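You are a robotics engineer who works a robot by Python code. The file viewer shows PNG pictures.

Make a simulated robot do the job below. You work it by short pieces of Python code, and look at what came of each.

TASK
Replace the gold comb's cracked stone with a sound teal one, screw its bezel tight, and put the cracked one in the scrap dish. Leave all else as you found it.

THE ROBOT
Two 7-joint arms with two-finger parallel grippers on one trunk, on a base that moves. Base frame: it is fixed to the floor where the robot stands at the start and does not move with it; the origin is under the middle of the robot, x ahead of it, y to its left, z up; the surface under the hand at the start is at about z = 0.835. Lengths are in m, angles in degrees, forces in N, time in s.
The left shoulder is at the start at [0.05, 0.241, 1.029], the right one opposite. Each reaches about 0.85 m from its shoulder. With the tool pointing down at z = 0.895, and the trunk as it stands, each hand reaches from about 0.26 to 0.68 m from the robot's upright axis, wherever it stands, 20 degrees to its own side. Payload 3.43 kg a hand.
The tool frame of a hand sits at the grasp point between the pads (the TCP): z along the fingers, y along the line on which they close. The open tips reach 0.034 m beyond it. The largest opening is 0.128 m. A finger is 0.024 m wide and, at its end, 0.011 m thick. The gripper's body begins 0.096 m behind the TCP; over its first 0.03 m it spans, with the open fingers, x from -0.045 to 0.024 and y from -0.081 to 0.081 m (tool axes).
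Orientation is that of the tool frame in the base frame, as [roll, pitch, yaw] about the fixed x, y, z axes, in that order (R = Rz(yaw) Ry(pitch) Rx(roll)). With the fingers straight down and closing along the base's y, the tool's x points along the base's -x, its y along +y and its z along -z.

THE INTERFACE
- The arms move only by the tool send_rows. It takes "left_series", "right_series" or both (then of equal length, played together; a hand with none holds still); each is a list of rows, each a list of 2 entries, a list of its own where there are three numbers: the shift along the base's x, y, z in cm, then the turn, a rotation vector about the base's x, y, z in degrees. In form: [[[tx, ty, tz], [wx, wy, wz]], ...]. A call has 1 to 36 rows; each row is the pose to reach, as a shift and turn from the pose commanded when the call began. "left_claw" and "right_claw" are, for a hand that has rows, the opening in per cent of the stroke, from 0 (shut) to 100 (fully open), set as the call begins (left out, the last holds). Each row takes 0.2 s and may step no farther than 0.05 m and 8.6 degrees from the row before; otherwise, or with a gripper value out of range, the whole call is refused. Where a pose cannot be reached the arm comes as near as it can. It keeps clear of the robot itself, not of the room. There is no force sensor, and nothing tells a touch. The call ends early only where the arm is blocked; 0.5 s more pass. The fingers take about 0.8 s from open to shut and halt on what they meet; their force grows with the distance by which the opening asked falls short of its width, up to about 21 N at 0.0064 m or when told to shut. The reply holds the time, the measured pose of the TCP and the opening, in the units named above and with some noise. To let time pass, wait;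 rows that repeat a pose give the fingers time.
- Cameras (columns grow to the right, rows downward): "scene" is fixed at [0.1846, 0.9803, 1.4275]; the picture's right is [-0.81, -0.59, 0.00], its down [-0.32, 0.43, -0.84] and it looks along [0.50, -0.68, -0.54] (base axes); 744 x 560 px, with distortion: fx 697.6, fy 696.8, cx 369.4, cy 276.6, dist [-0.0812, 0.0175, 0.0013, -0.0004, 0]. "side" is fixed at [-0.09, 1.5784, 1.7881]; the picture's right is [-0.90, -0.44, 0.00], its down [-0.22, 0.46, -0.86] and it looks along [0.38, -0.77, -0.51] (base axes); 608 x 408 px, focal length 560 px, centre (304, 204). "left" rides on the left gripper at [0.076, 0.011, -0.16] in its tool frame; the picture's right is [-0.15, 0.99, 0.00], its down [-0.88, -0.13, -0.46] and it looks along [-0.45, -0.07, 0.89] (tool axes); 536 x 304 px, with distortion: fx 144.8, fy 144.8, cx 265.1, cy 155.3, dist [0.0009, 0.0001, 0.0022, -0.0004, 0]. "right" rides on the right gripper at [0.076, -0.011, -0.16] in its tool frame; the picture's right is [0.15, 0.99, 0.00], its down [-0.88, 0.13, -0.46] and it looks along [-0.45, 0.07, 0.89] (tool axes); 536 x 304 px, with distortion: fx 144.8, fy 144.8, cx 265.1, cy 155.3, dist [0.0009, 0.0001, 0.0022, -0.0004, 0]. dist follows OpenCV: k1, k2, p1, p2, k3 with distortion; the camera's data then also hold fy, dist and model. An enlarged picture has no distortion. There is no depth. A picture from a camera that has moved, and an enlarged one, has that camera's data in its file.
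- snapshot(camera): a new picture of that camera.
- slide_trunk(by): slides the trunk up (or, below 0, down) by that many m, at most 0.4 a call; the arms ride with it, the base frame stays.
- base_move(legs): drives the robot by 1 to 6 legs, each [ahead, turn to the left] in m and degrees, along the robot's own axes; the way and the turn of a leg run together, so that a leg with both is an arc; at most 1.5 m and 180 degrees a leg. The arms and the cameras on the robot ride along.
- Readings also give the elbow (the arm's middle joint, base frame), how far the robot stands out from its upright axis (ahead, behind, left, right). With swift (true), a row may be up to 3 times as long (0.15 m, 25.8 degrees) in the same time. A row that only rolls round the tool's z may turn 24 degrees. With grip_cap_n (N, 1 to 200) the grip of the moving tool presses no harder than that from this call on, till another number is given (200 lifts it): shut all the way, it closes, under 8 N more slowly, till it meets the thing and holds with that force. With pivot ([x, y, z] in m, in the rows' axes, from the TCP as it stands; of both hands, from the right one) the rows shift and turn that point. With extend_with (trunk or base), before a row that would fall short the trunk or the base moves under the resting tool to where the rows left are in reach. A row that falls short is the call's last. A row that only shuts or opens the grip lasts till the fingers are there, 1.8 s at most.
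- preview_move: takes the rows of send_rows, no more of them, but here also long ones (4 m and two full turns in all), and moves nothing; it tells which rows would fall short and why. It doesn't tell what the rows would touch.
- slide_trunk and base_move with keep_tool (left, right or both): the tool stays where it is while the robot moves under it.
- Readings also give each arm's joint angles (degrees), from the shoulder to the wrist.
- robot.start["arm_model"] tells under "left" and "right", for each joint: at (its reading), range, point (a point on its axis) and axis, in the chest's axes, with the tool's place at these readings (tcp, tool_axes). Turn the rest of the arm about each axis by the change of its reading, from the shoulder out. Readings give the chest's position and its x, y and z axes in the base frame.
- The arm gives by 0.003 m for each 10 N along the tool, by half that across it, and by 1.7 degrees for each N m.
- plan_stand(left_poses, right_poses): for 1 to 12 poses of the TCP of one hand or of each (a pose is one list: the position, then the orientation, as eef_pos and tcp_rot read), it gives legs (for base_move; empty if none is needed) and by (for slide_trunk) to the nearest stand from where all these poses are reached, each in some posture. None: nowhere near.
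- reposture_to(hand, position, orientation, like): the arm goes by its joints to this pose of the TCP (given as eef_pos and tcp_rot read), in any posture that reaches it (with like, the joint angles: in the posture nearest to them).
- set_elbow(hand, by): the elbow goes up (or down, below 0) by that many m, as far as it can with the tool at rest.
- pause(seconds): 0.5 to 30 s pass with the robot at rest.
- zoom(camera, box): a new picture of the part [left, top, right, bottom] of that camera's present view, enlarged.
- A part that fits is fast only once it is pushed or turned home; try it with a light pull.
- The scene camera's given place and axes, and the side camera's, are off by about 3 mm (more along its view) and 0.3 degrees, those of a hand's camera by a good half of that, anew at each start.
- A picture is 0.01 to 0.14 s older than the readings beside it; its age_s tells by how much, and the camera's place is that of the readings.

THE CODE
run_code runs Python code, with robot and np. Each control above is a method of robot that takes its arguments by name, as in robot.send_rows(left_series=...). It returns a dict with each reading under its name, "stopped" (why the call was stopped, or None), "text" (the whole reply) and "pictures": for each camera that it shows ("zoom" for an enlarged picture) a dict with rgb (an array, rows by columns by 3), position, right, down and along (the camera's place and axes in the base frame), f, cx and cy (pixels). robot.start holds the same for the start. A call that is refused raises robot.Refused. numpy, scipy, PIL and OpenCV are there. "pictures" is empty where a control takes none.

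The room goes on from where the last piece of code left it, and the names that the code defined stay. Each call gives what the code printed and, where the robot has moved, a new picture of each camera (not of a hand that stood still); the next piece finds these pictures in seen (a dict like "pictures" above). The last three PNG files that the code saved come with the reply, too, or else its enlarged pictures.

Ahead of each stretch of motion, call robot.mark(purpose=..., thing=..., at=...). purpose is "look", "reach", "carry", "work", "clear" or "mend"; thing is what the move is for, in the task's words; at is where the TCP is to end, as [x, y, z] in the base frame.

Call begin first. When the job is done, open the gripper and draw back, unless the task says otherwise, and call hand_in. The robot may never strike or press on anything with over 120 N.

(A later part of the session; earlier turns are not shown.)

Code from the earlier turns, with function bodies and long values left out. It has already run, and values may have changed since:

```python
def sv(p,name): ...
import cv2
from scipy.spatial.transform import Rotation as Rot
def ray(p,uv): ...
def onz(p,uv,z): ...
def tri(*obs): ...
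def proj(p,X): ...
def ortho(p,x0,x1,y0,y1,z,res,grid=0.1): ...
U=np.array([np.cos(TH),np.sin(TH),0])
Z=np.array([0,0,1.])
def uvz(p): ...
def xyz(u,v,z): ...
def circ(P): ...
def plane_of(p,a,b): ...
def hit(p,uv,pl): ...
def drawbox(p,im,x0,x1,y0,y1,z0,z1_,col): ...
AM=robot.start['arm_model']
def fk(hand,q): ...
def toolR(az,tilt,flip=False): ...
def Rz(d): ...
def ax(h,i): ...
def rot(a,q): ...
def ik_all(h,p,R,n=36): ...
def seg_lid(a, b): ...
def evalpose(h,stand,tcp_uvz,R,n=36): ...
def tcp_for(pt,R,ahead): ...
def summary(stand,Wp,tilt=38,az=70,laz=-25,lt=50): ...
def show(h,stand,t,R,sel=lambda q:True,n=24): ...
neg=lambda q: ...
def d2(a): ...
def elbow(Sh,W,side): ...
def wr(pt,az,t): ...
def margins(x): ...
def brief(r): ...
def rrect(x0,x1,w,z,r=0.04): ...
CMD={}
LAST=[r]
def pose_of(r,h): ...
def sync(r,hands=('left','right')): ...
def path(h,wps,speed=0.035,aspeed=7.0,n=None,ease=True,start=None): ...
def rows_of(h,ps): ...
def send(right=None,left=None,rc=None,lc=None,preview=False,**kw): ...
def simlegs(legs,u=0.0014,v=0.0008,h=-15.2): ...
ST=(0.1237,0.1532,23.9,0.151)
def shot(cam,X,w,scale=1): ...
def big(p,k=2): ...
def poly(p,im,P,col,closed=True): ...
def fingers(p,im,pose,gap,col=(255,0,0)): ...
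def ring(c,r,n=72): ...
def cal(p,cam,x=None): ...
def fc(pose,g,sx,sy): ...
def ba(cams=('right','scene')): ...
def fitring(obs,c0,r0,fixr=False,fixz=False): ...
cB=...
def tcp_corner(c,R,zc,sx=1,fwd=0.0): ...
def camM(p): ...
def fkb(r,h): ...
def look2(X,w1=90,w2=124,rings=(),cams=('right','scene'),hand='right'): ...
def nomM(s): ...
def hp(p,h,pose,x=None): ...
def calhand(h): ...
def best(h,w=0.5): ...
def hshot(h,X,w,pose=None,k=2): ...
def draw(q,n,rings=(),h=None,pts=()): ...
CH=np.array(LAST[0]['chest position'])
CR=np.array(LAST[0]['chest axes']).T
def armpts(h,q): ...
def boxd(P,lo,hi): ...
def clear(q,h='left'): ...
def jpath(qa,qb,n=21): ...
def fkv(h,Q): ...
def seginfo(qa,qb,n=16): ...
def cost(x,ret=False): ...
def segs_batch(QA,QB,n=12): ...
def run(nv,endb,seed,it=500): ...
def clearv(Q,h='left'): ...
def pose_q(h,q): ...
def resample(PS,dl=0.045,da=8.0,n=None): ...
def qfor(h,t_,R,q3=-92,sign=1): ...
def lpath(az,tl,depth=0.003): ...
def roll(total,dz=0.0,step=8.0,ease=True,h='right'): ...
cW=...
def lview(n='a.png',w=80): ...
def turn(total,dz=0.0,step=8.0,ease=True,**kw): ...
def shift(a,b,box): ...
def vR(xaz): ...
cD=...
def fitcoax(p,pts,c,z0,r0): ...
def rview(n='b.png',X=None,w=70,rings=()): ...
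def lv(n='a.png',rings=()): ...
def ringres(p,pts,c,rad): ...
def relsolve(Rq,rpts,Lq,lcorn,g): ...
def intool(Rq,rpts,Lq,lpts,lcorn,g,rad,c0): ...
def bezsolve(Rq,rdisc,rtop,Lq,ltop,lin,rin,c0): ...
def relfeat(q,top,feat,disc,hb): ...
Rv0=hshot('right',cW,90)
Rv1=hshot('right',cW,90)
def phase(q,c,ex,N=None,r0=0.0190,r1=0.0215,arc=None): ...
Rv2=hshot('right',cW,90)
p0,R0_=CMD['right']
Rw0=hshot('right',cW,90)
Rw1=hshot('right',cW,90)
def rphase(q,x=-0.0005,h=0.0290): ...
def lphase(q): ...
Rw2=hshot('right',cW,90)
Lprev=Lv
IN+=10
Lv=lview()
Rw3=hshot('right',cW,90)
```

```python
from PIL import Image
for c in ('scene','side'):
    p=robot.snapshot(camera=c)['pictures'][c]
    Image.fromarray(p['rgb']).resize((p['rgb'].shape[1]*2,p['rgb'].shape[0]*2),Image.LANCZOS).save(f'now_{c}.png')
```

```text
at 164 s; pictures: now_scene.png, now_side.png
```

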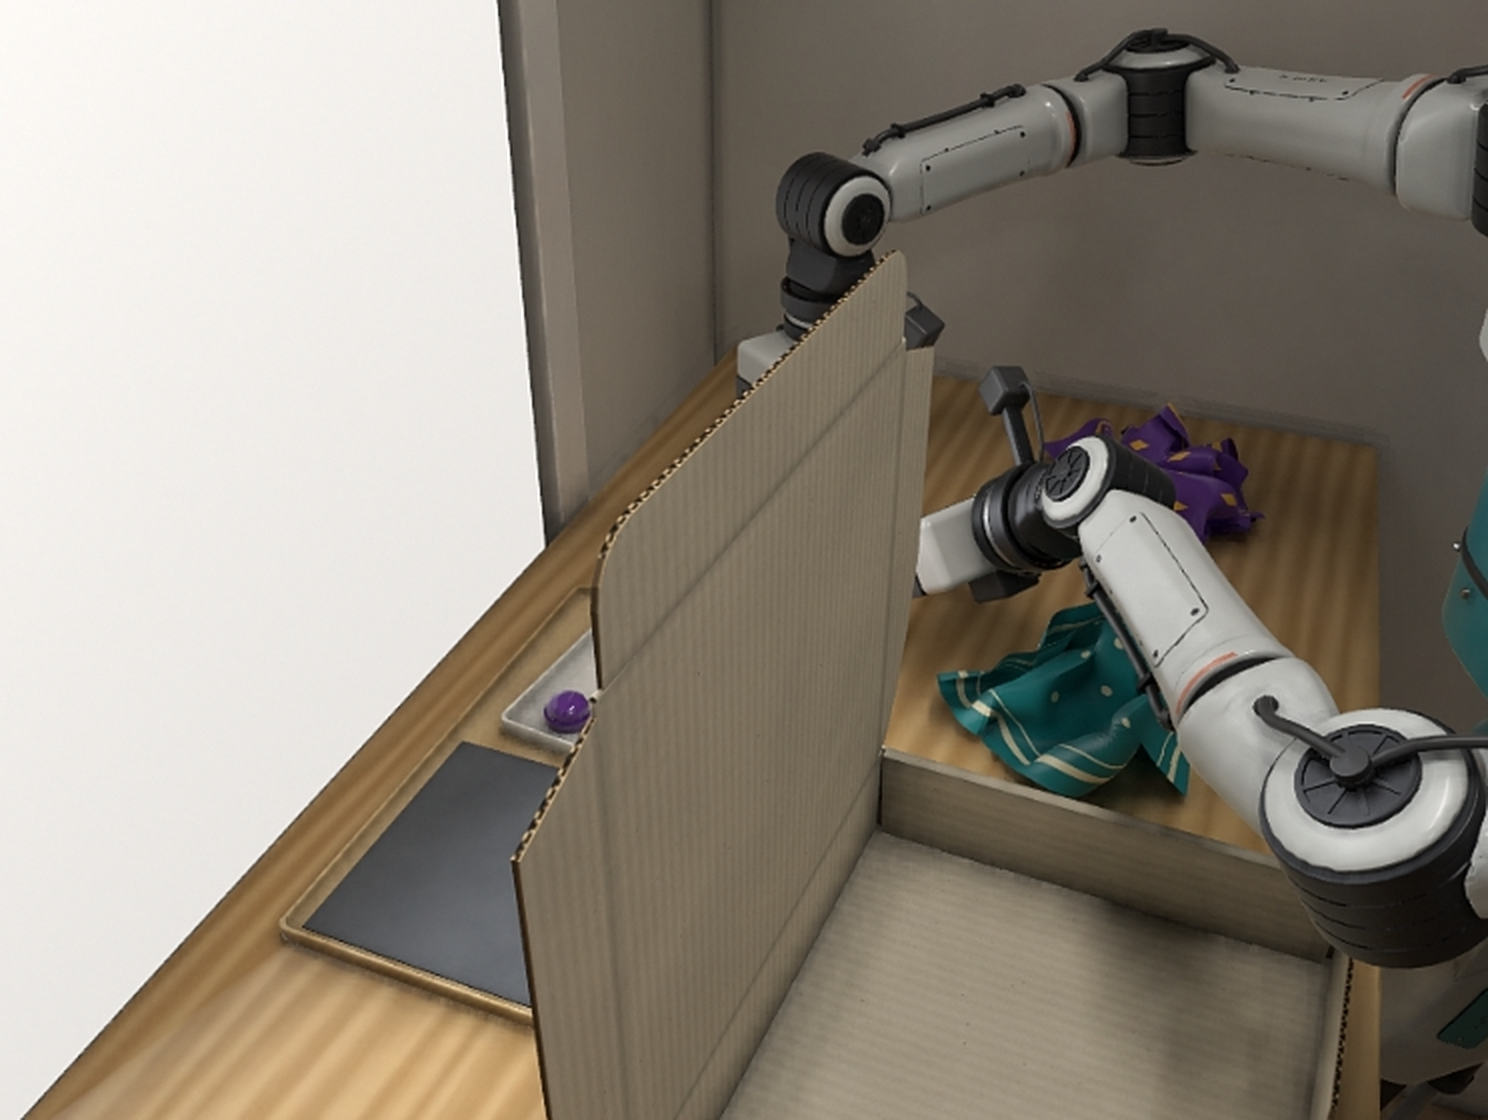

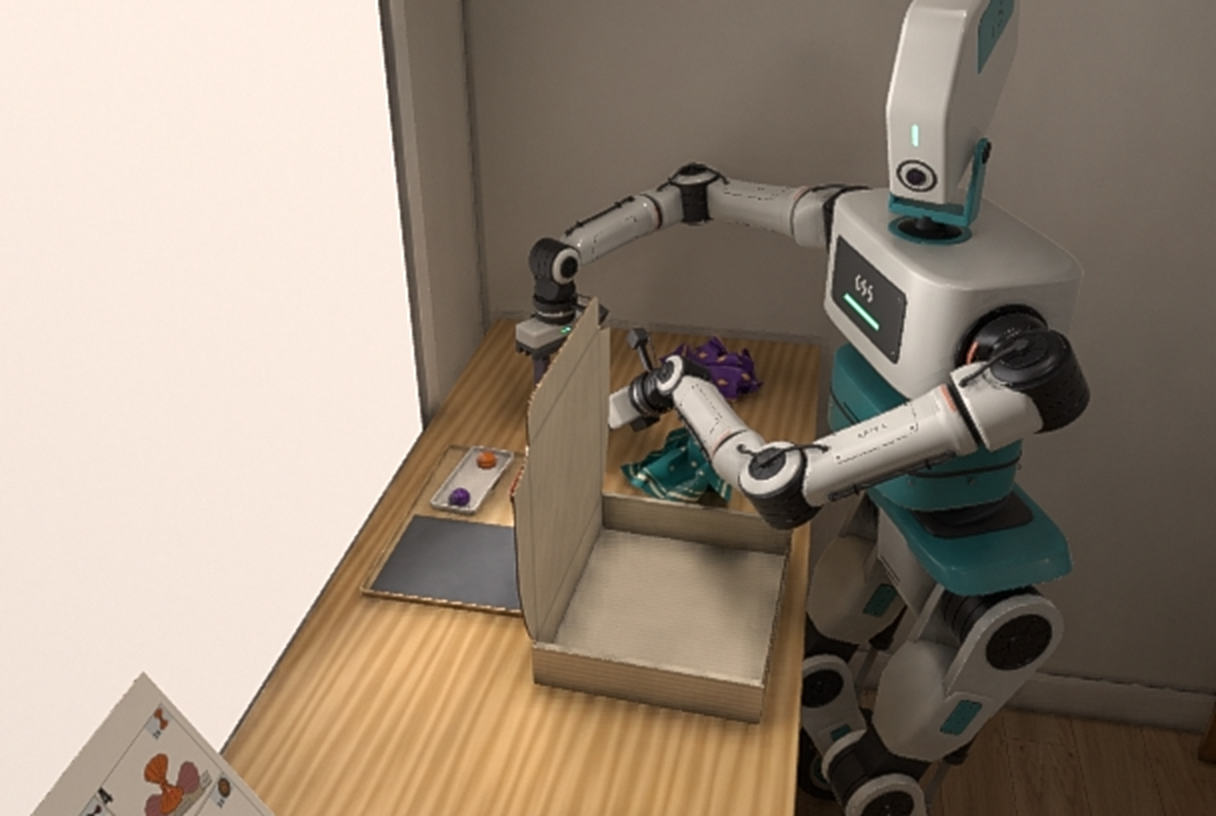

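```python
print('cB',uvz(cB),'cW',uvz(cW))
print('CMD right',uvz(CMD['right'][0]),'left',uvz(CMD['left'][0]))
def near(h,t_,R,q3s=(-92,),sign=-1):
    c=[x for x in evalpose(h,ST,t_,R,72) if x[0][5]*sign>0]
    if not c: print('   none');return
    for q3 in q3s:
        q,E,W,d=min(c,key=lambda x:abs(x[0][2]-q3));print('   ',q.round(0),'E',E.round(3),'W',W.round(3),'lid %.3f'%d)
print('GRASP')
for tilt in (45,40):
  for a in (-10,-5,0,5,10,20):
    R=toolR(a,tilt);t_=tcp_corner(xyz(0.707,0.012,0),R,0.840);print(tilt,a,t_.round(4))
    for s in (-1,1): near('right',t_,R,sign=s)
print('PLACE')
for tilt in (45,40):
  for b in (30,35,40,45,50,56):
    R=toolR(b,tilt);t_=tcp_corner(xyz(0.822,0.425,0),R,0.8435);print(tilt,b,t_.round(4))
    for s in (-1,1): near('right',t_,R,sign=s)
print(AM['right']['range'])
```

```text
cB [0.833  0.4356 0.8522] cW [0.7062 0.0122 0.8475]
CMD right [0.7073 0.012  0.8752] left [0.645  0.051  0.8638]
GRASP
45 -10 [0.6917 0.0147 0.8725]
    [ 63.  66. -90. 127.  21. -86. 104.] E [ 0.497 -0.246  1.114] W [0.527 0.044 1.039] lid 0.198
    [  63.   66.  -90.  127. -159.   86.  -76.] E [ 0.497 -0.246  1.114] W [0.527 0.044 1.039] lid 0.198
45 -5 [0.6915 0.0134 0.8725]
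    [ 62.  69. -90. 128.  20. -81. 100.] E [ 0.486 -0.259  1.12 ] W [0.525 0.028 1.039] lid 0.214
    [  62.   69.  -90.  128. -160.   81.  -80.] E [ 0.486 -0.259  1.12 ] W [0.525 0.028 1.039] lid 0.214
45 0 [0.6914 0.012  0.8725]
    [ 61.  72. -90. 129.  19. -75.  97.] E [ 0.475 -0.272  1.126] W [0.525 0.012 1.039] lid 0.229
    [  61.   72.  -90.  129. -161.   75.  -83.] E [ 0.475 -0.272  1.126] W [0.525 0.012 1.039] lid 0.229
45 5 [0.6915 0.0106 0.8725]
    [ 60.  76. -89. 129.  18. -69.  92.] E [ 0.463 -0.283  1.132] W [ 0.525 -0.004  1.039] lid 0.245
    [  60.   76.  -89.  129. -162.   69.  -88.] E [ 0.463 -0.283  1.132] W [ 0.525 -0.004  1.039] lid 0.245
45 10 [0.6917 0.0093 0.8725]
    [ 59.  79. -88. 129.  18. -62.  88.] E [ 0.452 -0.293  1.139] W [ 0.527 -0.02   1.039] lid 0.260
    [  59.   79.  -88.  129. -162.   62.  -92.] E [ 0.452 -0.293  1.139] W [ 0.527 -0.02   1.039] lid 0.260
45 20 [0.6924 0.0067 0.8725]
    [ 56.  84. -86. 128.  21. -49.  78.] E [ 0.432 -0.309  1.152] W [ 0.536 -0.05   1.039] lid 0.289
    [  56.   84.  -86.  128. -159.   49. -102.] E [ 0.432 -0.309  1.152] W [ 0.536 -0.05   1.039] lid 0.289
40 -10 [0.6945 0.0142 0.8738]
    [ 67.  67. -91. 125.  30. -83. 101.] E [ 0.498 -0.248  1.125] W [0.545 0.041 1.055] lid 0.197
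    [  67.   67.  -91.  125. -150.   83.  -79.] E [ 0.498 -0.248  1.125] W [0.545 0.041 1.055] lid 0.197
40 -5 [0.6944 0.0131 0.8738]
    [ 67.  70. -91. 126.  29. -79.  97.] E [ 0.488 -0.26   1.13 ] W [0.543 0.026 1.055] lid 0.212
    [  67.   70.  -91.  126. -151.   79.  -83.] E [ 0.488 -0.26   1.13 ] W [0.543 0.026 1.055] lid 0.212
40 0 [0.6943 0.012  0.8738]
    [ 67.  73. -91. 127.  28. -73.  92.] E [ 0.478 -0.27   1.135] W [0.543 0.012 1.055] lid 0.226
    [  67.   73.  -91.  127. -152.   73.  -88.] E [ 0.478 -0.27   1.135] W [0.543 0.012 1.055] lid 0.226
40 5 [0.6944 0.0109 0.8738]
    [ 67.  75. -91. 127.  28. -68.  88.] E [ 0.468 -0.281  1.14 ] W [ 0.543 -0.002  1.055] lid 0.240
    [  67.   75.  -91.  127. -152.   68.  -92.] E [ 0.468 -0.281  1.14 ] W [ 0.543 -0.002  1.055] lid 0.240
40 10 [0.6945 0.0098 0.8738]
    [ 67.  78. -92. 127.  29. -62.  82.] E [ 0.458 -0.29   1.146] W [ 0.545 -0.017  1.055] lid 0.254
    [  67.   78.  -92.  127. -151.   62.  -98.] E [ 0.458 -0.29   1.146] W [ 0.545 -0.017  1.055] lid 0.254
40 20 [0.6951 0.0077 0.8738]
    [ 68.  83. -94. 126.  32. -51.  71.] E [ 0.44  -0.304  1.157] W [ 0.553 -0.044  1.055] lid 0.280
    [  68.   83.  -94.  126. -148.   51. -109.] E [ 0.44  -0.304  1.157] W [ 0.553 -0.044  1.055] lid 0.280
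PLACE
45 30 [0.8085 0.4172 0.876 ]
    [ 76.   6. -91.  52.  43. -49.  58.] E [0.547 0.063 1.102] W [0.664 0.334 1.043] lid 0.040
    [  76.    6.  -91.   52. -137.   49. -122.] E [0.547 0.063 1.102] W [0.664 0.334 1.043] lid 0.040
45 35 [0.8093 0.4161 0.876 ]
    [ 76.   8. -92.  53.  46. -45.  52.] E [0.552 0.052 1.104] W [0.673 0.32  1.043] lid 0.052
    [  76.    8.  -92.   53. -134.   45. -128.] E [0.552 0.052 1.104] W [0.673 0.32  1.043] lid 0.052
45 40 [0.8101 0.415  0.876 ]
    [ 77.  10. -93.  53.  51. -41.  45.] E [0.555 0.043 1.107] W [0.682 0.308 1.043] lid 0.063
    [  77.   10.  -93.   53. -129.   41. -135.] E [0.555 0.043 1.107] W [0.682 0.308 1.043] lid 0.063
45 45 [0.811 0.414 0.876]
    [ 77.  12. -93.  53.  58. -38.  36.] E [0.558 0.036 1.109] W [0.693 0.296 1.043] lid 0.074
    [  77.   12.  -93.   53. -122.   38. -144.] E [0.558 0.036 1.109] W [0.693 0.296 1.043] lid 0.074
45 50 [0.812  0.4131 0.876 ]
    [ 77.  12. -94.  52.  66. -34.  25.] E [0.56  0.031 1.111] W [0.705 0.285 1.043] lid 0.085
    [  77.   12.  -94.   52. -114.   34. -155.] E [0.56  0.031 1.111] W [0.705 0.285 1.043] lid 0.085
45 56 [0.8133 0.4121 0.876 ]
    [ 76.  13. -90.  49.  75. -34.   8.] E [0.559 0.027 1.104] W [0.72  0.274 1.043] lid 0.098
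    [  76.   13.  -90.   49. -105.   34. -172.] E [0.559 0.027 1.104] W [0.72  0.274 1.043] lid 0.098
40 30 [0.811  0.4187 0.8773]
    [ 77.   3. -90.  44.  52. -50.  49.] E [0.542 0.081 1.111] W [0.68  0.343 1.058] lid 0.040
    [  77.    3.  -90.   44. -128.   50. -131.] E [0.542 0.081 1.111] W [0.68  0.343 1.058] lid 0.040
40 35 [0.8116 0.4177 0.8773]
    [ 78.   5. -91.  46.  56. -47.  43.] E [0.547 0.071 1.112] W [0.687 0.331 1.058] lid 0.052
    [  78.    5.  -91.   46. -124.   47. -137.] E [0.547 0.071 1.112] W [0.687 0.331 1.058] lid 0.052
40 40 [0.8123 0.4169 0.8773]
    [ 78.   6. -92.  46.  61. -44.  35.] E [0.55  0.062 1.114] W [0.696 0.319 1.058] lid 0.061
    [  78.    6.  -92.   46. -119.   44. -145.] E [0.55  0.062 1.114] W [0.696 0.319 1.058] lid 0.061
40 45 [0.813  0.416  0.8773]
    [ 78.   8. -92.  46.  67. -42.  27.] E [0.553 0.056 1.116] W [0.706 0.309 1.058] lid 0.071
    [  78.    8.  -92.   46. -113.   42. -153.] E [0.553 0.056 1.116] W [0.706 0.309 1.058] lid 0.071
40 50 [0.8139 0.4153 0.8773]
    [ 79.   8. -93.  44.  75. -40.  16.] E [0.555 0.053 1.118] W [0.716 0.299 1.058] lid 0.081
    [  79.    8.  -93.   44. -105.   40. -164.] E [0.555 0.053 1.118] W [0.716 0.299 1.058] lid 0.081
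40 56 [0.8149 0.4145 0.8773]
    [ 79.   9. -94.  41.  85. -38.   2.] E [0.555 0.052 1.119] W [0.73  0.289 1.058] lid 0.091
    [  93.    2. -137.   41.  -43.   24.  171.] E [0.55  0.082 1.18 ] W [0.73  0.289 1.058] lid 0.080
[[-66.0, 170.0], [-23.0, 147.0], [-147.0, 147.0], [2.0, 144.0], [-164.0, 164.0], [-115.0, 115.0], [-172.0, 172.0]]
at 164 s; pictures: none, as the robot has not moved
```

```python
print(uvz(CH),CR.round(3))
for q in ([58,-12.5,-88.7,74.5,-155.8,45.3,43.6],[71,-4,-81,110,-141,74,50],[66,9,-55,121,-104,84,46],[51,12,7,102,-18,109,46]):
    p,R=pose_q('left',np.array(q,float));_,_,pts=fk('left',np.array(q,float))
    print(q,'tcp',uvz(p).round(3),'z',uvz(R[:,2]).round(2),'x',uvz(R[:,0]).round(2),'E',uvz(CH+CR@pts[3]).round(3),'W',uvz(CH+CR@pts[5]).round(3),'cam',uvz(p-.16*R[:,2]+.076*R[:,0]).round(3))
print(robot.start['left_joint angles'],robot.start['left_eef_pos'],robot.start['left_tcp_rot'])
print(AM['left']['range'])
```

```text
[0.1216 0.1509 1.1798] [[ 0.773 -0.635  0.   ]
 [ 0.635  0.773  0.   ]
 [ 0.     0.     1.   ]]
[58, -12.5, -88.7, 74.5, -155.8, 45.3, 43.6] tcp [0.645 0.051 0.867] z [ 0.67 -0.44 -0.6 ] x [ 0.5  -0.33  0.8 ] E [0.336 0.415 1.022] W [0.488 0.156 1.009] cam [0.577 0.097 1.024]
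[71, -4, -81, 110, -141, 74, 50] tcp [0.531 0.08  1.   ] z [ 0.59 -0.44 -0.67] x [ 0.54 -0.4   0.74] E [0.353 0.472 1.083] W [0.39  0.184 1.159] cam [0.476 0.12  1.164]
[66, 9, -55, 121, -104, 84, 46] tcp [0.447 0.155 1.077] z [ 0.25 -0.65 -0.72] x [ 0.78 -0.3   0.55] E [0.319 0.537 1.065] W [0.387 0.308 1.246] cam [0.466 0.236 1.233]
[51, 12, 7, 102, -18, 109, 46] tcp [0.258 0.445 1.287] z [-0.57 -0.81  0.09] x [ 0.71 -0.43  0.56] E [0.269 0.553 1.005] W [0.393 0.637 1.265] cam [0.403 0.542 1.315]
[116.4, 8.1, 48.9, 108.2, 50.6, 112.2, 45.8] [0.1388, 0.5069, 1.0646] [-180.0, -0.1, 180.0]
[[-66.0, 170.0], [-23.0, 147.0], [-147.0, 147.0], [2.0, 144.0], [-164.0, 164.0], [-115.0, 115.0], [-172.0, 172.0]]
at 164 s; pictures: none, as the robot has not moved
```

```python
pl=uvz(CMD['left'][0]);Rl_=CMD['left'][1]
wl=[(pl+np.array([-0.010,0.006,0.022]),Rl_,0.015),((0.535,0.09,1.0),toolR(-36,48,True)),((0.425,0.22,1.07),toolR(-55,38,True))]
PL=path('left',wl,speed=0.04)
send(left=PL,preview=True)
# follow the posture along the path
qprev=np.array(LAST[0]['left_joint angles'],float);Q=[]
for p,R in PL:
    c=evalpose('left',ST,uvz(p),R,72);q,E,W,d=min(c,key=lambda x:np.abs(x[0]-qprev).max());qprev=q;Q.append(q)
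    print(uvz(p).round(3),q.round(0),E.round(2),W.round(2),'%.3f'%d)
print([x.round(3) for x in clearv(np.array(Q))[:3]])
```

```text
PREVIEW 13 every row is in reach
[0.644 0.052 0.867] [  59.  -13.  -90.   75. -156.   46.   46.] [0.34 0.42 1.02] [0.49 0.16 1.01] 0.119
[0.641 0.054 0.875] [  60.  -12.  -90.   77. -156.   47.   46.] [0.34 0.42 1.03] [0.48 0.16 1.02] 0.120
[0.632 0.058 0.891] [  58.  -10.  -87.   82. -156.   51.   44.] [0.34 0.43 1.02] [0.47 0.16 1.03] 0.125
[0.615 0.064 0.915] [  58.   -9.  -83.   88. -155.   57.   42.] [0.33 0.44 1.02] [0.46 0.17 1.06] 0.136
[0.59  0.072 0.945] [  58.   -7.  -80.   97. -153.   65.   41.] [0.33 0.45 1.02] [0.44 0.17 1.09] 0.152
[0.562 0.081 0.976] [  63.   -5.  -79.  104. -148.   71.   44.] [0.34 0.46 1.04] [0.42 0.18 1.13] 0.171
[0.535 0.09  1.   ] [  67.   -3.  -78.  111. -143.   76.   47.] [0.35 0.47 1.06] [0.39 0.19 1.16] 0.189
[0.512 0.103 1.017] [  67.   -2.  -75.  116. -139.   81.   45.] [0.35 0.48 1.06] [0.38 0.21 1.18] 0.204
[0.49  0.124 1.034] [  68.    1.  -70.  121. -133.   85.   42.] [0.34 0.5  1.07] [0.36 0.23 1.2 ] 0.215
[0.468 0.151 1.048] [  64.    4.  -63.  126. -127.   91.   35.] [0.33 0.51 1.05] [0.35 0.26 1.22] 0.224
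[0.448 0.182 1.06 ] [  61.    6.  -54.  129. -120.   98.   27.] [0.32 0.52 1.04] [0.35 0.3  1.24] 0.232
[0.432 0.208 1.067] [  60.    8.  -48.  131. -113.  101.   23.] [0.31 0.53 1.04] [0.34 0.33 1.25] 0.239
[0.425 0.22  1.07 ] [  57.    8.  -44.  132. -111.  105.   19.] [0.31 0.53 1.03] [0.34 0.34 1.26] 0.242
[array([0.05 , 0.047, 0.043, 0.038, 0.036, 0.041, 0.053, 0.063, 0.072,
       0.083, 0.093, 0.1  , 0.104]), array([-0.011, -0.003,  0.013,  0.037,  0.048,  0.053,  0.056,  0.067,
        0.083,  0.097,  0.089,  0.086,  0.076]), array([0.12 , 0.124, 0.122, 0.124, 0.111, 0.094, 0.078, 0.067, 0.058,
       0.054, 0.053, 0.054, 0.055])]
at 164 s; pictures: scene, side
```

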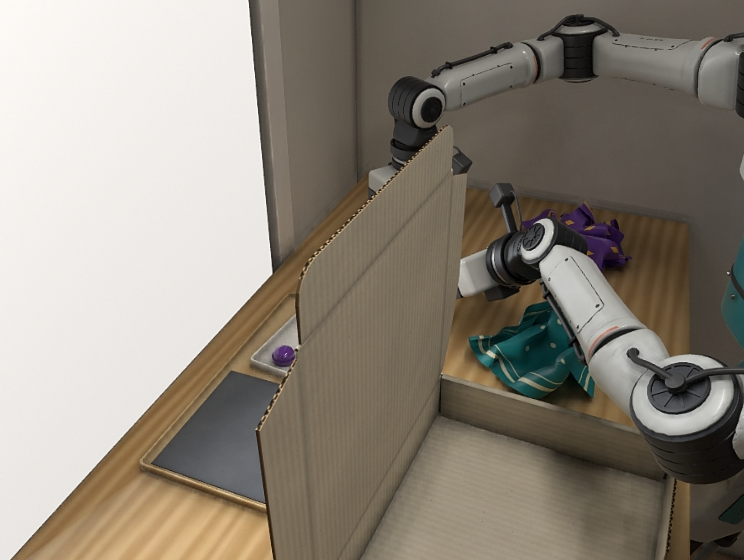

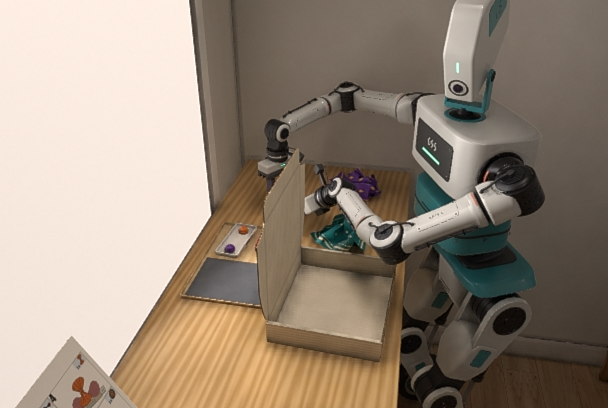

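```python
wl[2]=((0.44,0.22,1.07),toolR(-55,38,True))
robot.mark(purpose='clear',thing='gold comb',at=xyz(0.44,0.22,1.07).tolist())
send(left=[CMD['left']],lc=73)
if LAST[0]['left_finger_gap']>0.087:
    send(left=path('left',wl,speed=0.04))
q=rview('b.png',X=xyz(0.68,0.03,0.84),w=150,rings=[(xyz(0.707,0.012,0.848),0.0235)])
```

```text
t 165.1 stopped None
  left tcp [0.646  0.0527 0.8651] [-180.0, -53.0, -17.9] gap 0.0933 E [0.336 0.418 1.02 ] [58.0, -12.5, -88.7, 74.7, -155.9, 45.6, 43.8]
  right tcp [0.7075 0.0121 0.8759] [179.9, 0.1, 158.4] gap 0.046 E [ 0.523 -0.221  1.148] [78.6, 61.1, -86.3, 92.5, 84.1, -83.9, 92.5]
  base [0.1237 0.1532] 23.9 chest [0.077, 0.1782, 1.1772] out [0.547, 0.28, 0.302, 0.565]
  err left [1.  1.6 1.3] mm [ 0.    0.   -0.15] deg
t 168.0 stopped None
  left tcp [0.4412 0.2202 1.0697] [-179.6, -38.1, -39.5] gap 0.0942 E [0.296 0.6   1.118] [76.2, 21.6, -60.2, 128.6, -101.0, 82.4, 23.2]
  right tcp [0.7072 0.0127 0.875 ] [-179.9, 0.1, 158.6] gap 0.046 E [ 0.524 -0.224  1.147] [78.5, 61.1, -86.3, 92.4, 84.0, -83.8, 92.4]
  base [0.1237 0.1532] 23.9 chest [0.0764, 0.1782, 1.1777] out [0.547, 0.28, 0.406, 0.565]
  err left [ 1.2  0.2 -0.3] mm [ 0.1  -0.32  0.25] deg
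at 168 s; pictures: scene, left, side, b.png
```

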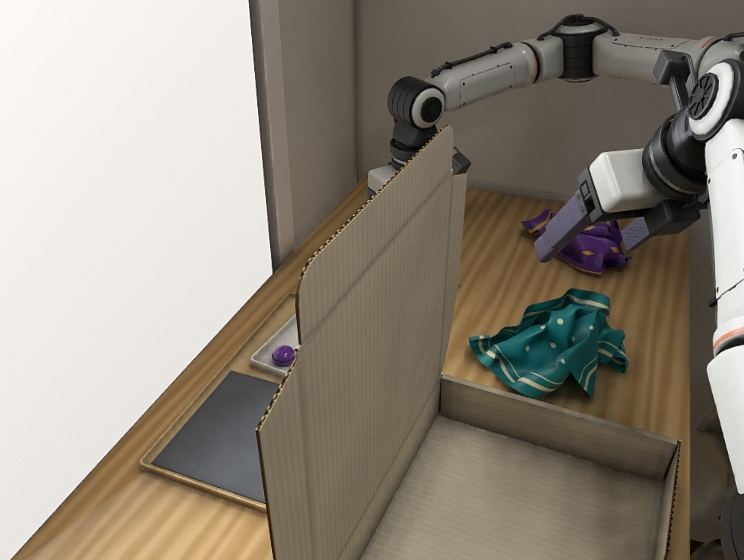

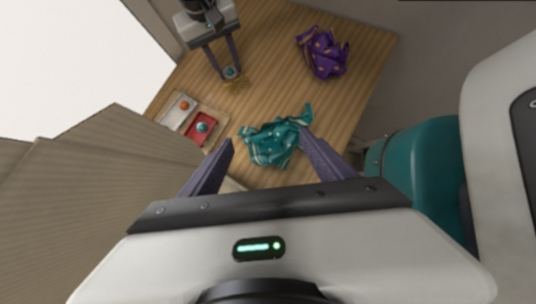

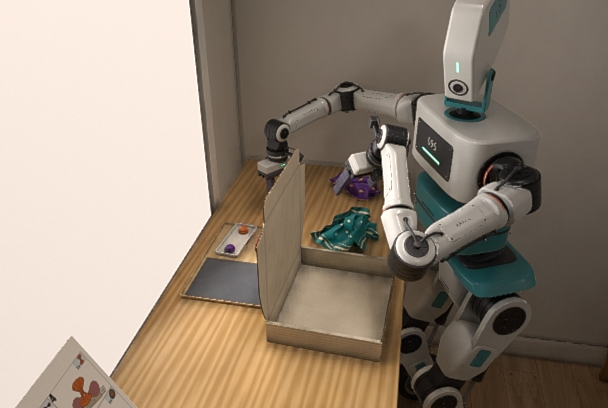

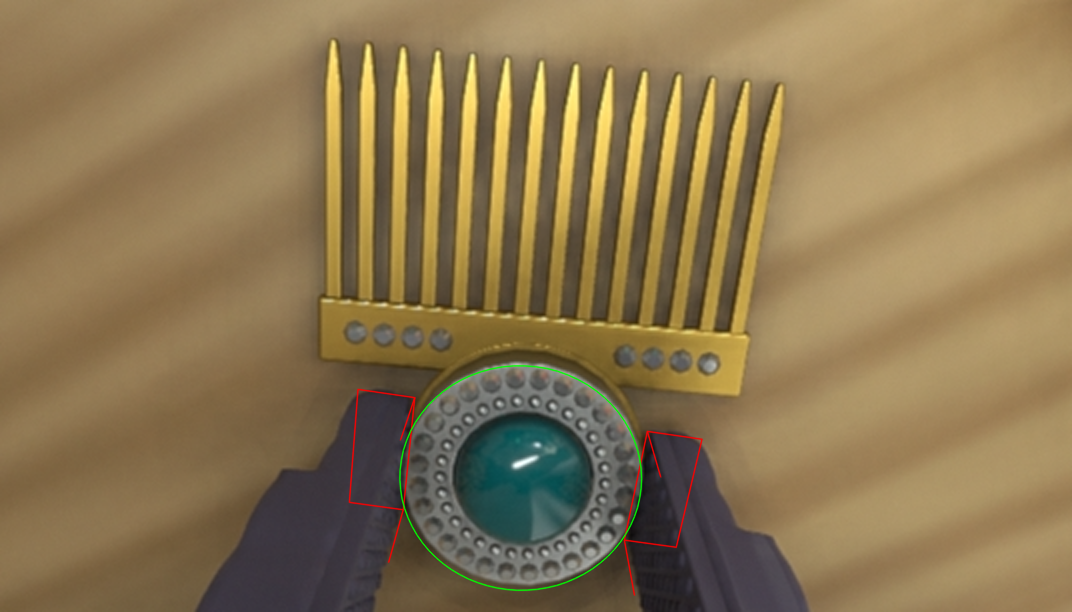

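```python
def bp(p,uv,z):
    K=np.array([[p['f'],0,p['cx']],[0,p.get('fy',p['f']),p['cy']],[0,0,1.]]);d=p.get('dist',None)
    n=cv2.undistortPoints(np.array([[uv]],float),K,np.array(d,float) if d is not None else np.zeros(5))[0,0]
    r=n[0]*np.array(p['right'])+n[1]*np.array(p['down'])+np.array(p['along']);o=np.array(p['position'])
    return o+r*(z-o[2])/r[2]
a=uvz(bp(q,(333,38),0.837));b=uvz(bp(q,(781,83),0.837));c=uvz(bp(q,(322,358),0.8374));d=uvz(bp(q,(740,394),0.8374))
print(a,b,c,d);m=(a+b)/2-(c+d)/2;print('teeth',np.degrees(np.arctan2(m[1],m[0])))
Rg=toolR(-3,45);G=tcp_corner(xyz(0.712,0.0,0),Rg,0.842);print(G)
camG=xyz(*G)+Rg@np.array([0.076,-0.011,-0.16]);print('cam',uvz(camG))
box=[camG+Rg@np.array(s)*0.022 for s in [(1,1,1),(1,-1,1),(1,1,-1),(1,-1,-1)]]
print([uvz(x).round(3) for x in box])
gnd=[np.r_[x[:2],0.835] for x in box]
qs=cal(shot('scene',xyz(0.5,0.08,0.88),260),'scene');draw(qs,'a.png',pts=box+gnd)
ql=hshot('left',xyz(0.53,0.08,0.87),170);draw(ql,'b.png',pts=box+gnd)
```

```text
[0.6241 0.0209 0.837 ] [0.6667 0.0853 0.837 ] [ 0.6694 -0.0115  0.8374] [0.7146 0.0571 0.8374]
teeth 146.98365952450604
[0.6965 0.0008 0.8745]
cam [ 0.5292 -0.0014  0.9339]
[array([0.53 , 0.021, 0.903]), array([ 0.528, -0.023,  0.903]), array([0.499, 0.022, 0.934]), array([ 0.497, -0.022,  0.934])]
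at 168 s; pictures: a.png, b.png
```

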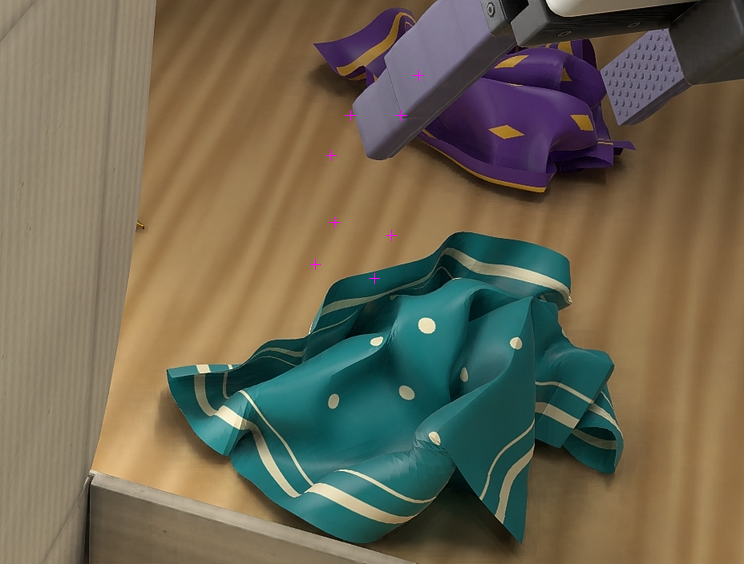

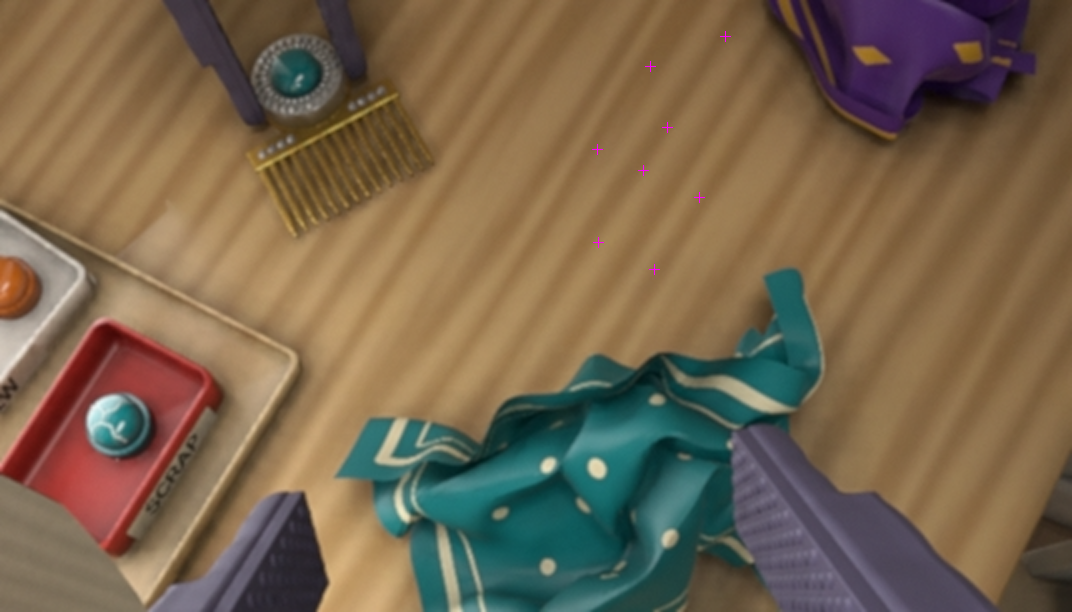

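```python
p0,Rs=CMD['right'];xaz=np.degrees(np.arctan2(*uvz(Rs[:,0])[1::-1]));print('xaz',xaz)
cT=uvz(p0)
R1=Rz(-30)@Rs
Y=[(p0+dz*Z,Rz(a)@Rs) for a,dz in ((-2,0.001),(-8,0.002),(-15,0.002),(-22,0.002),(-28,0.001),(-30,0.0))]
Rg=toolR(-3,45);G=tcp_corner(xyz(cT[0],cT[1],0),Rg,0.8425);print(G)
rv=Rot.from_matrix(Rg@R1.T).as_rotvec()
# regrip path: roll and tilt together, the lower finger corner kept over the bezel
def regrip(s):
    xa=(xaz-30)+(177-(xaz-30))*s;R=toolR(xa-180,45*s)
    lift=0.014*np.sin(np.pi*min(s*1.0,1))**0.7
    t=np.radians(45*s);off=(0.034*np.sin(t)-0.012*np.cos(t)*s)
    zc=0.8412+(0.8425-0.8412)*s+lift
    return xyz(cT[0],cT[1],zc+0.034*np.cos(t)+0.012*np.sin(t))-off*xyz(*d2(xa-180)),R
w=np.ones(12);w[0]=w[-1]=0.35;w[1]=w[-2]=0.75;ss=np.cumsum(w)/w.sum()
RG=[regrip(s) for s in ss];RG[-1]=(xyz(*G),Rg)
for p,R in RG: print(uvz(p).round(4))
a=[(p0,R1)]+RG;print(max(np.degrees(Rot.from_matrix(a[i+1][1]@a[i][1].T).magnitude()) for i in range(len(RG))))
send(right=Y+RG,preview=True)
qprev=np.array(LAST[0]['right_joint angles'],float)
for p,R in Y+RG:
    c=evalpose('right',ST,uvz(p),R,72);qq,E,W,d=min(c,key=lambda x:np.abs(x[0]-qprev).max());qprev=qq
    print(qq.round(0),E.round(3),W.round(3))
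```

```text
xaz 143.00000000000003
[0.6918 0.0128 0.875 ]
[0.7071 0.0125 0.8785]
[0.7065 0.0134 0.8827]
[0.7055 0.0145 0.8868]
[0.7043 0.0153 0.8896]
[0.7028 0.0159 0.8913]
[0.7012 0.0163 0.8919]
[0.6994 0.0163 0.8913]
[0.6976 0.016  0.8895]
[0.6957 0.0154 0.8867]
[0.6938 0.0144 0.8826]
[0.6924 0.0134 0.8783]
[0.6918 0.0128 0.875 ]
7.6690079918841
PREVIEW 18 every row is in reach
[ 81.  62. -90.  93.  85. -82.  95.] [ 0.523 -0.222  1.154] [0.707 0.012 1.112]
[ 81.  62. -90.  93.  85. -82. 101.] [ 0.523 -0.222  1.155] [0.707 0.012 1.113]
[ 81.  62. -90.  93.  85. -82. 108.] [ 0.523 -0.222  1.155] [0.707 0.012 1.113]
[ 81.  62. -90.  93.  85. -82. 115.] [ 0.523 -0.222  1.155] [0.707 0.012 1.113]
[ 81.  62. -90.  93.  85. -82. 121.] [ 0.523 -0.222  1.154] [0.707 0.012 1.112]
[ 81.  62. -90.  93.  85. -82. 123.] [ 0.523 -0.222  1.154] [0.707 0.012 1.111]
[ 81.  61. -90.  94.  84. -84. 122.] [ 0.524 -0.219  1.154] [0.704 0.018 1.114]
[ 81.  60. -89.  95.  81. -86. 120.] [ 0.527 -0.215  1.152] [0.697 0.031 1.118]
[ 80.  59. -87.  98.  76. -89. 117.] [ 0.529 -0.211  1.149] [0.683 0.045 1.12 ]
[ 78.  59. -86. 101.  70. -91. 114.] [ 0.529 -0.21   1.144] [0.667 0.056 1.119]
[ 76.  59. -84. 105.  65. -93. 112.] [ 0.528 -0.211  1.139] [0.648 0.064 1.116]
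[ 74.  59. -83. 110.  59. -94. 109.] [ 0.525 -0.214  1.133] [0.627 0.068 1.11 ]
[ 71.  61. -82. 114.  52. -94. 106.] [ 0.52  -0.219  1.127] [0.606 0.068 1.102]
[ 67.  62. -81. 118.  45. -92. 103.] [ 0.513 -0.228  1.12 ] [0.584 0.063 1.091]
[ 63.  64. -80. 122.  37. -90. 100.] [ 0.503 -0.239  1.114] [0.563 0.054 1.078]
[ 58.  67. -78. 126.  29. -86.  97.] [ 0.49  -0.252  1.108] [0.544 0.041 1.063]
[ 52.  69. -76. 128.  22. -82.  95.] [ 0.478 -0.263  1.104] [0.531 0.028 1.05 ]
[ 49.  70. -75. 129.  19. -80.  94.] [ 0.471 -0.268  1.103] [0.525 0.022 1.042]
at 168 s; pictures: scene, side
```

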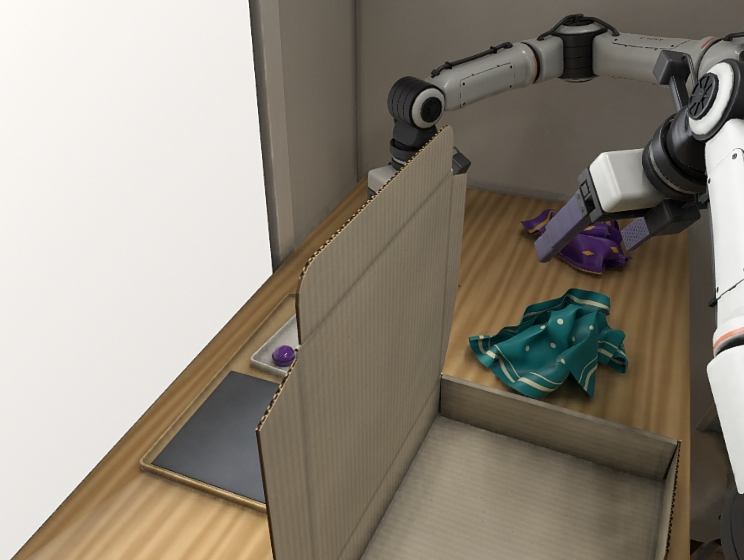

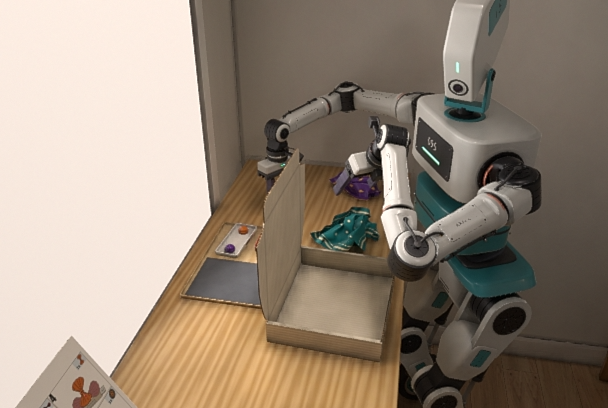

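```python
robot.mark(purpose='carry',thing='gold comb',at=p0.tolist())
send(right=Y)
robot.mark(purpose='reach',thing='gold comb',at=xyz(*G).tolist())
send(right=[CMD['right']],rc=50)
if LAST[0]['right_finger_gap']>0.058: send(right=RG)
q=rview('b.png',X=xyz(0.70,0.03,0.842),w=150,rings=[(xyz(cT[0],cT[1],0.848),0.0235)])
ql=hshot('left',xyz(0.70,0.02,0.85),90);ql['other']=True;draw(ql,'a.png',rings=[(xyz(cT[0],cT[1],0.848),0.0235)],h='right')
```

```text
t 169.7 stopped None
  left tcp [0.4415 0.22   1.07  ] [-179.7, -38.0, -39.8] gap 0.0942 E [0.298 0.599 1.118] [76.2, 21.5, -60.2, 128.3, -100.6, 82.4, 22.6]
  right tcp [0.7073 0.0129 0.875 ] [-180.0, 0.0, 128.3] gap 0.046 E [ 0.521 -0.221  1.141] [76.9, 61.0, -84.3, 92.3, 83.5, -84.5, 122.4]
  base [0.1237 0.1532] 23.9 chest [0.0764, 0.1781, 1.1777] out [0.545, 0.28, 0.405, 0.565]
  err right [-0.   0.9 -0.2] mm [-0.   0.  -0.2] deg
t 170.2 stopped None
  left tcp [0.4415 0.2201 1.07  ] [-179.7, -38.0, -39.8] gap 0.0942 E [0.298 0.599 1.118] [76.2, 21.5, -60.1, 128.3, -100.6, 82.4, 22.6]
  right tcp [0.7072 0.013  0.8749] [-180.0, 0.1, 128.3] gap 0.0642 E [ 0.521 -0.221  1.141] [77.0, 61.0, -84.3, 92.3, 83.5, -84.6, 122.4]
  base [0.1237 0.1532] 23.9 chest [0.0764, 0.1782, 1.1777] out [0.545, 0.28, 0.405, 0.565]
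  err right [-0.1  1.  -0.3] mm [-0.09 -0.04 -0.2 ] deg
t 173.0 stopped None
  left tcp [0.4414 0.2199 1.0699] [-179.7, -38.0, -39.8] gap 0.0942 E [0.291 0.598 1.116] [75.7, 21.7, -60.5, 128.5, -101.1, 82.1, 22.5]
  right tcp [0.6917 0.0119 0.8762] [179.9, 45.1, -167.5] gap 0.0642 E [ 0.488 -0.26   1.142] [74.9, 69.6, -104.0, 128.1, 21.0, -76.7, 102.9]
  base [0.1237 0.1532] 23.9 chest [0.077, 0.1783, 1.1806] out [0.513, 0.28, 0.406, 0.589]
  err right [-0.  -0.9  1.2] mm [ 0.07 -0.1   0.07] deg
at 173 s; pictures: scene, right, side, b.png, a.png
```

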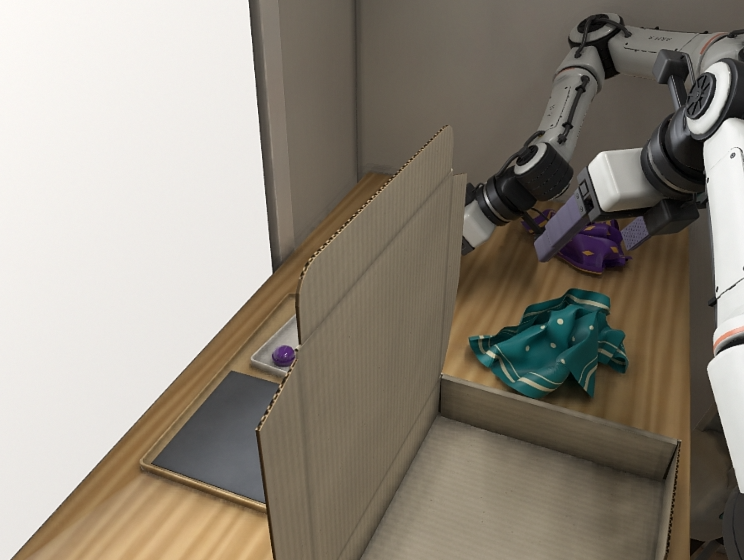

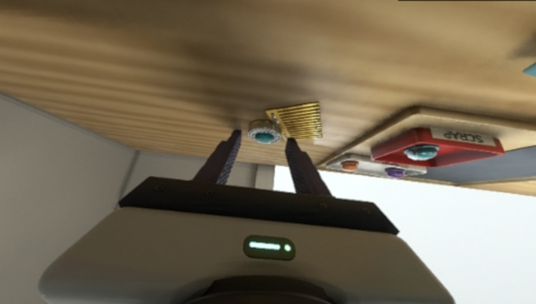

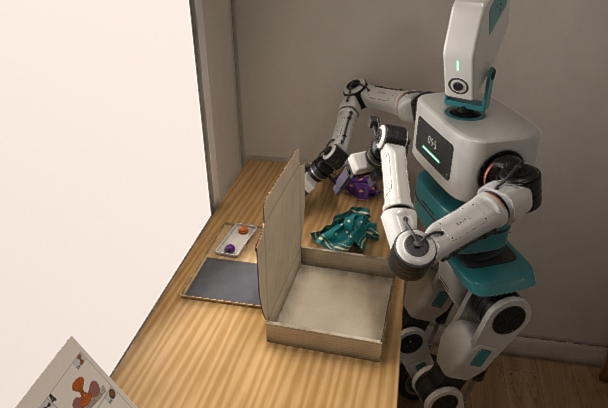

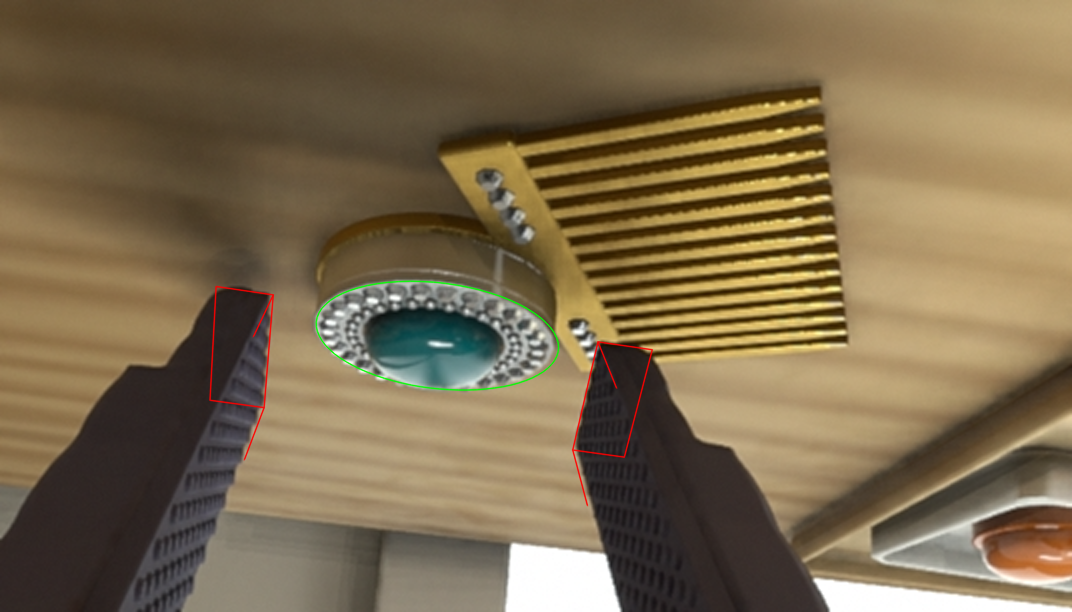

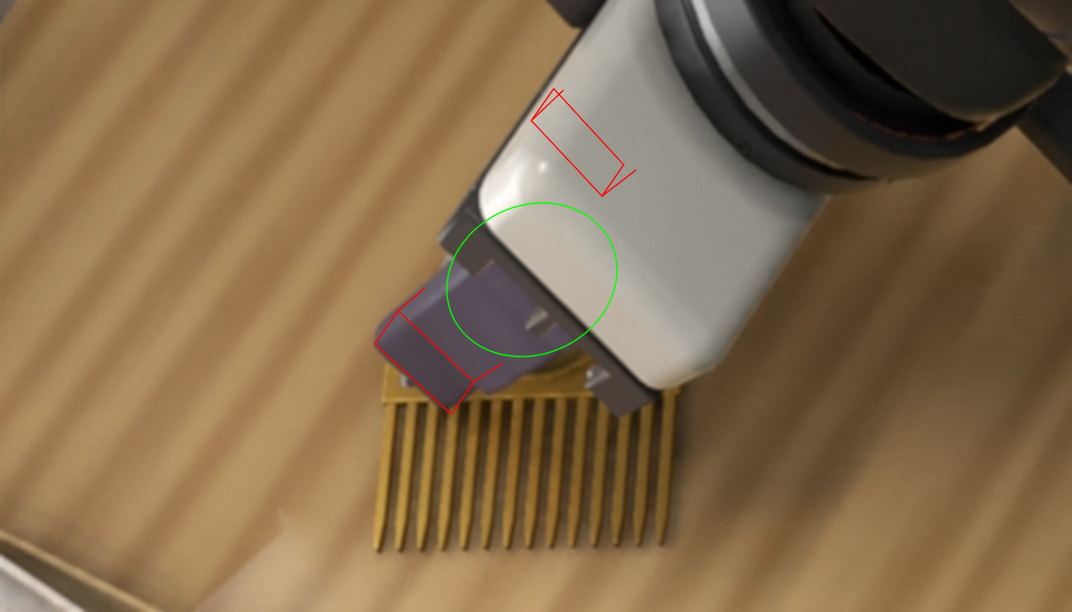

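```python
q=hshot('right',xyz(cT[0],cT[1],0.843),56);draw(q,'a.png')
draw(q,'b.png',rings=[(xyz(cT[0],cT[1],0.848),0.0235),(xyz(cT[0],cT[1],0.835),0.0235),(xyz(cT[0],cT[1],0.838),0.0235)])
```

```text
at 173 s; pictures: a.png, b.png
```

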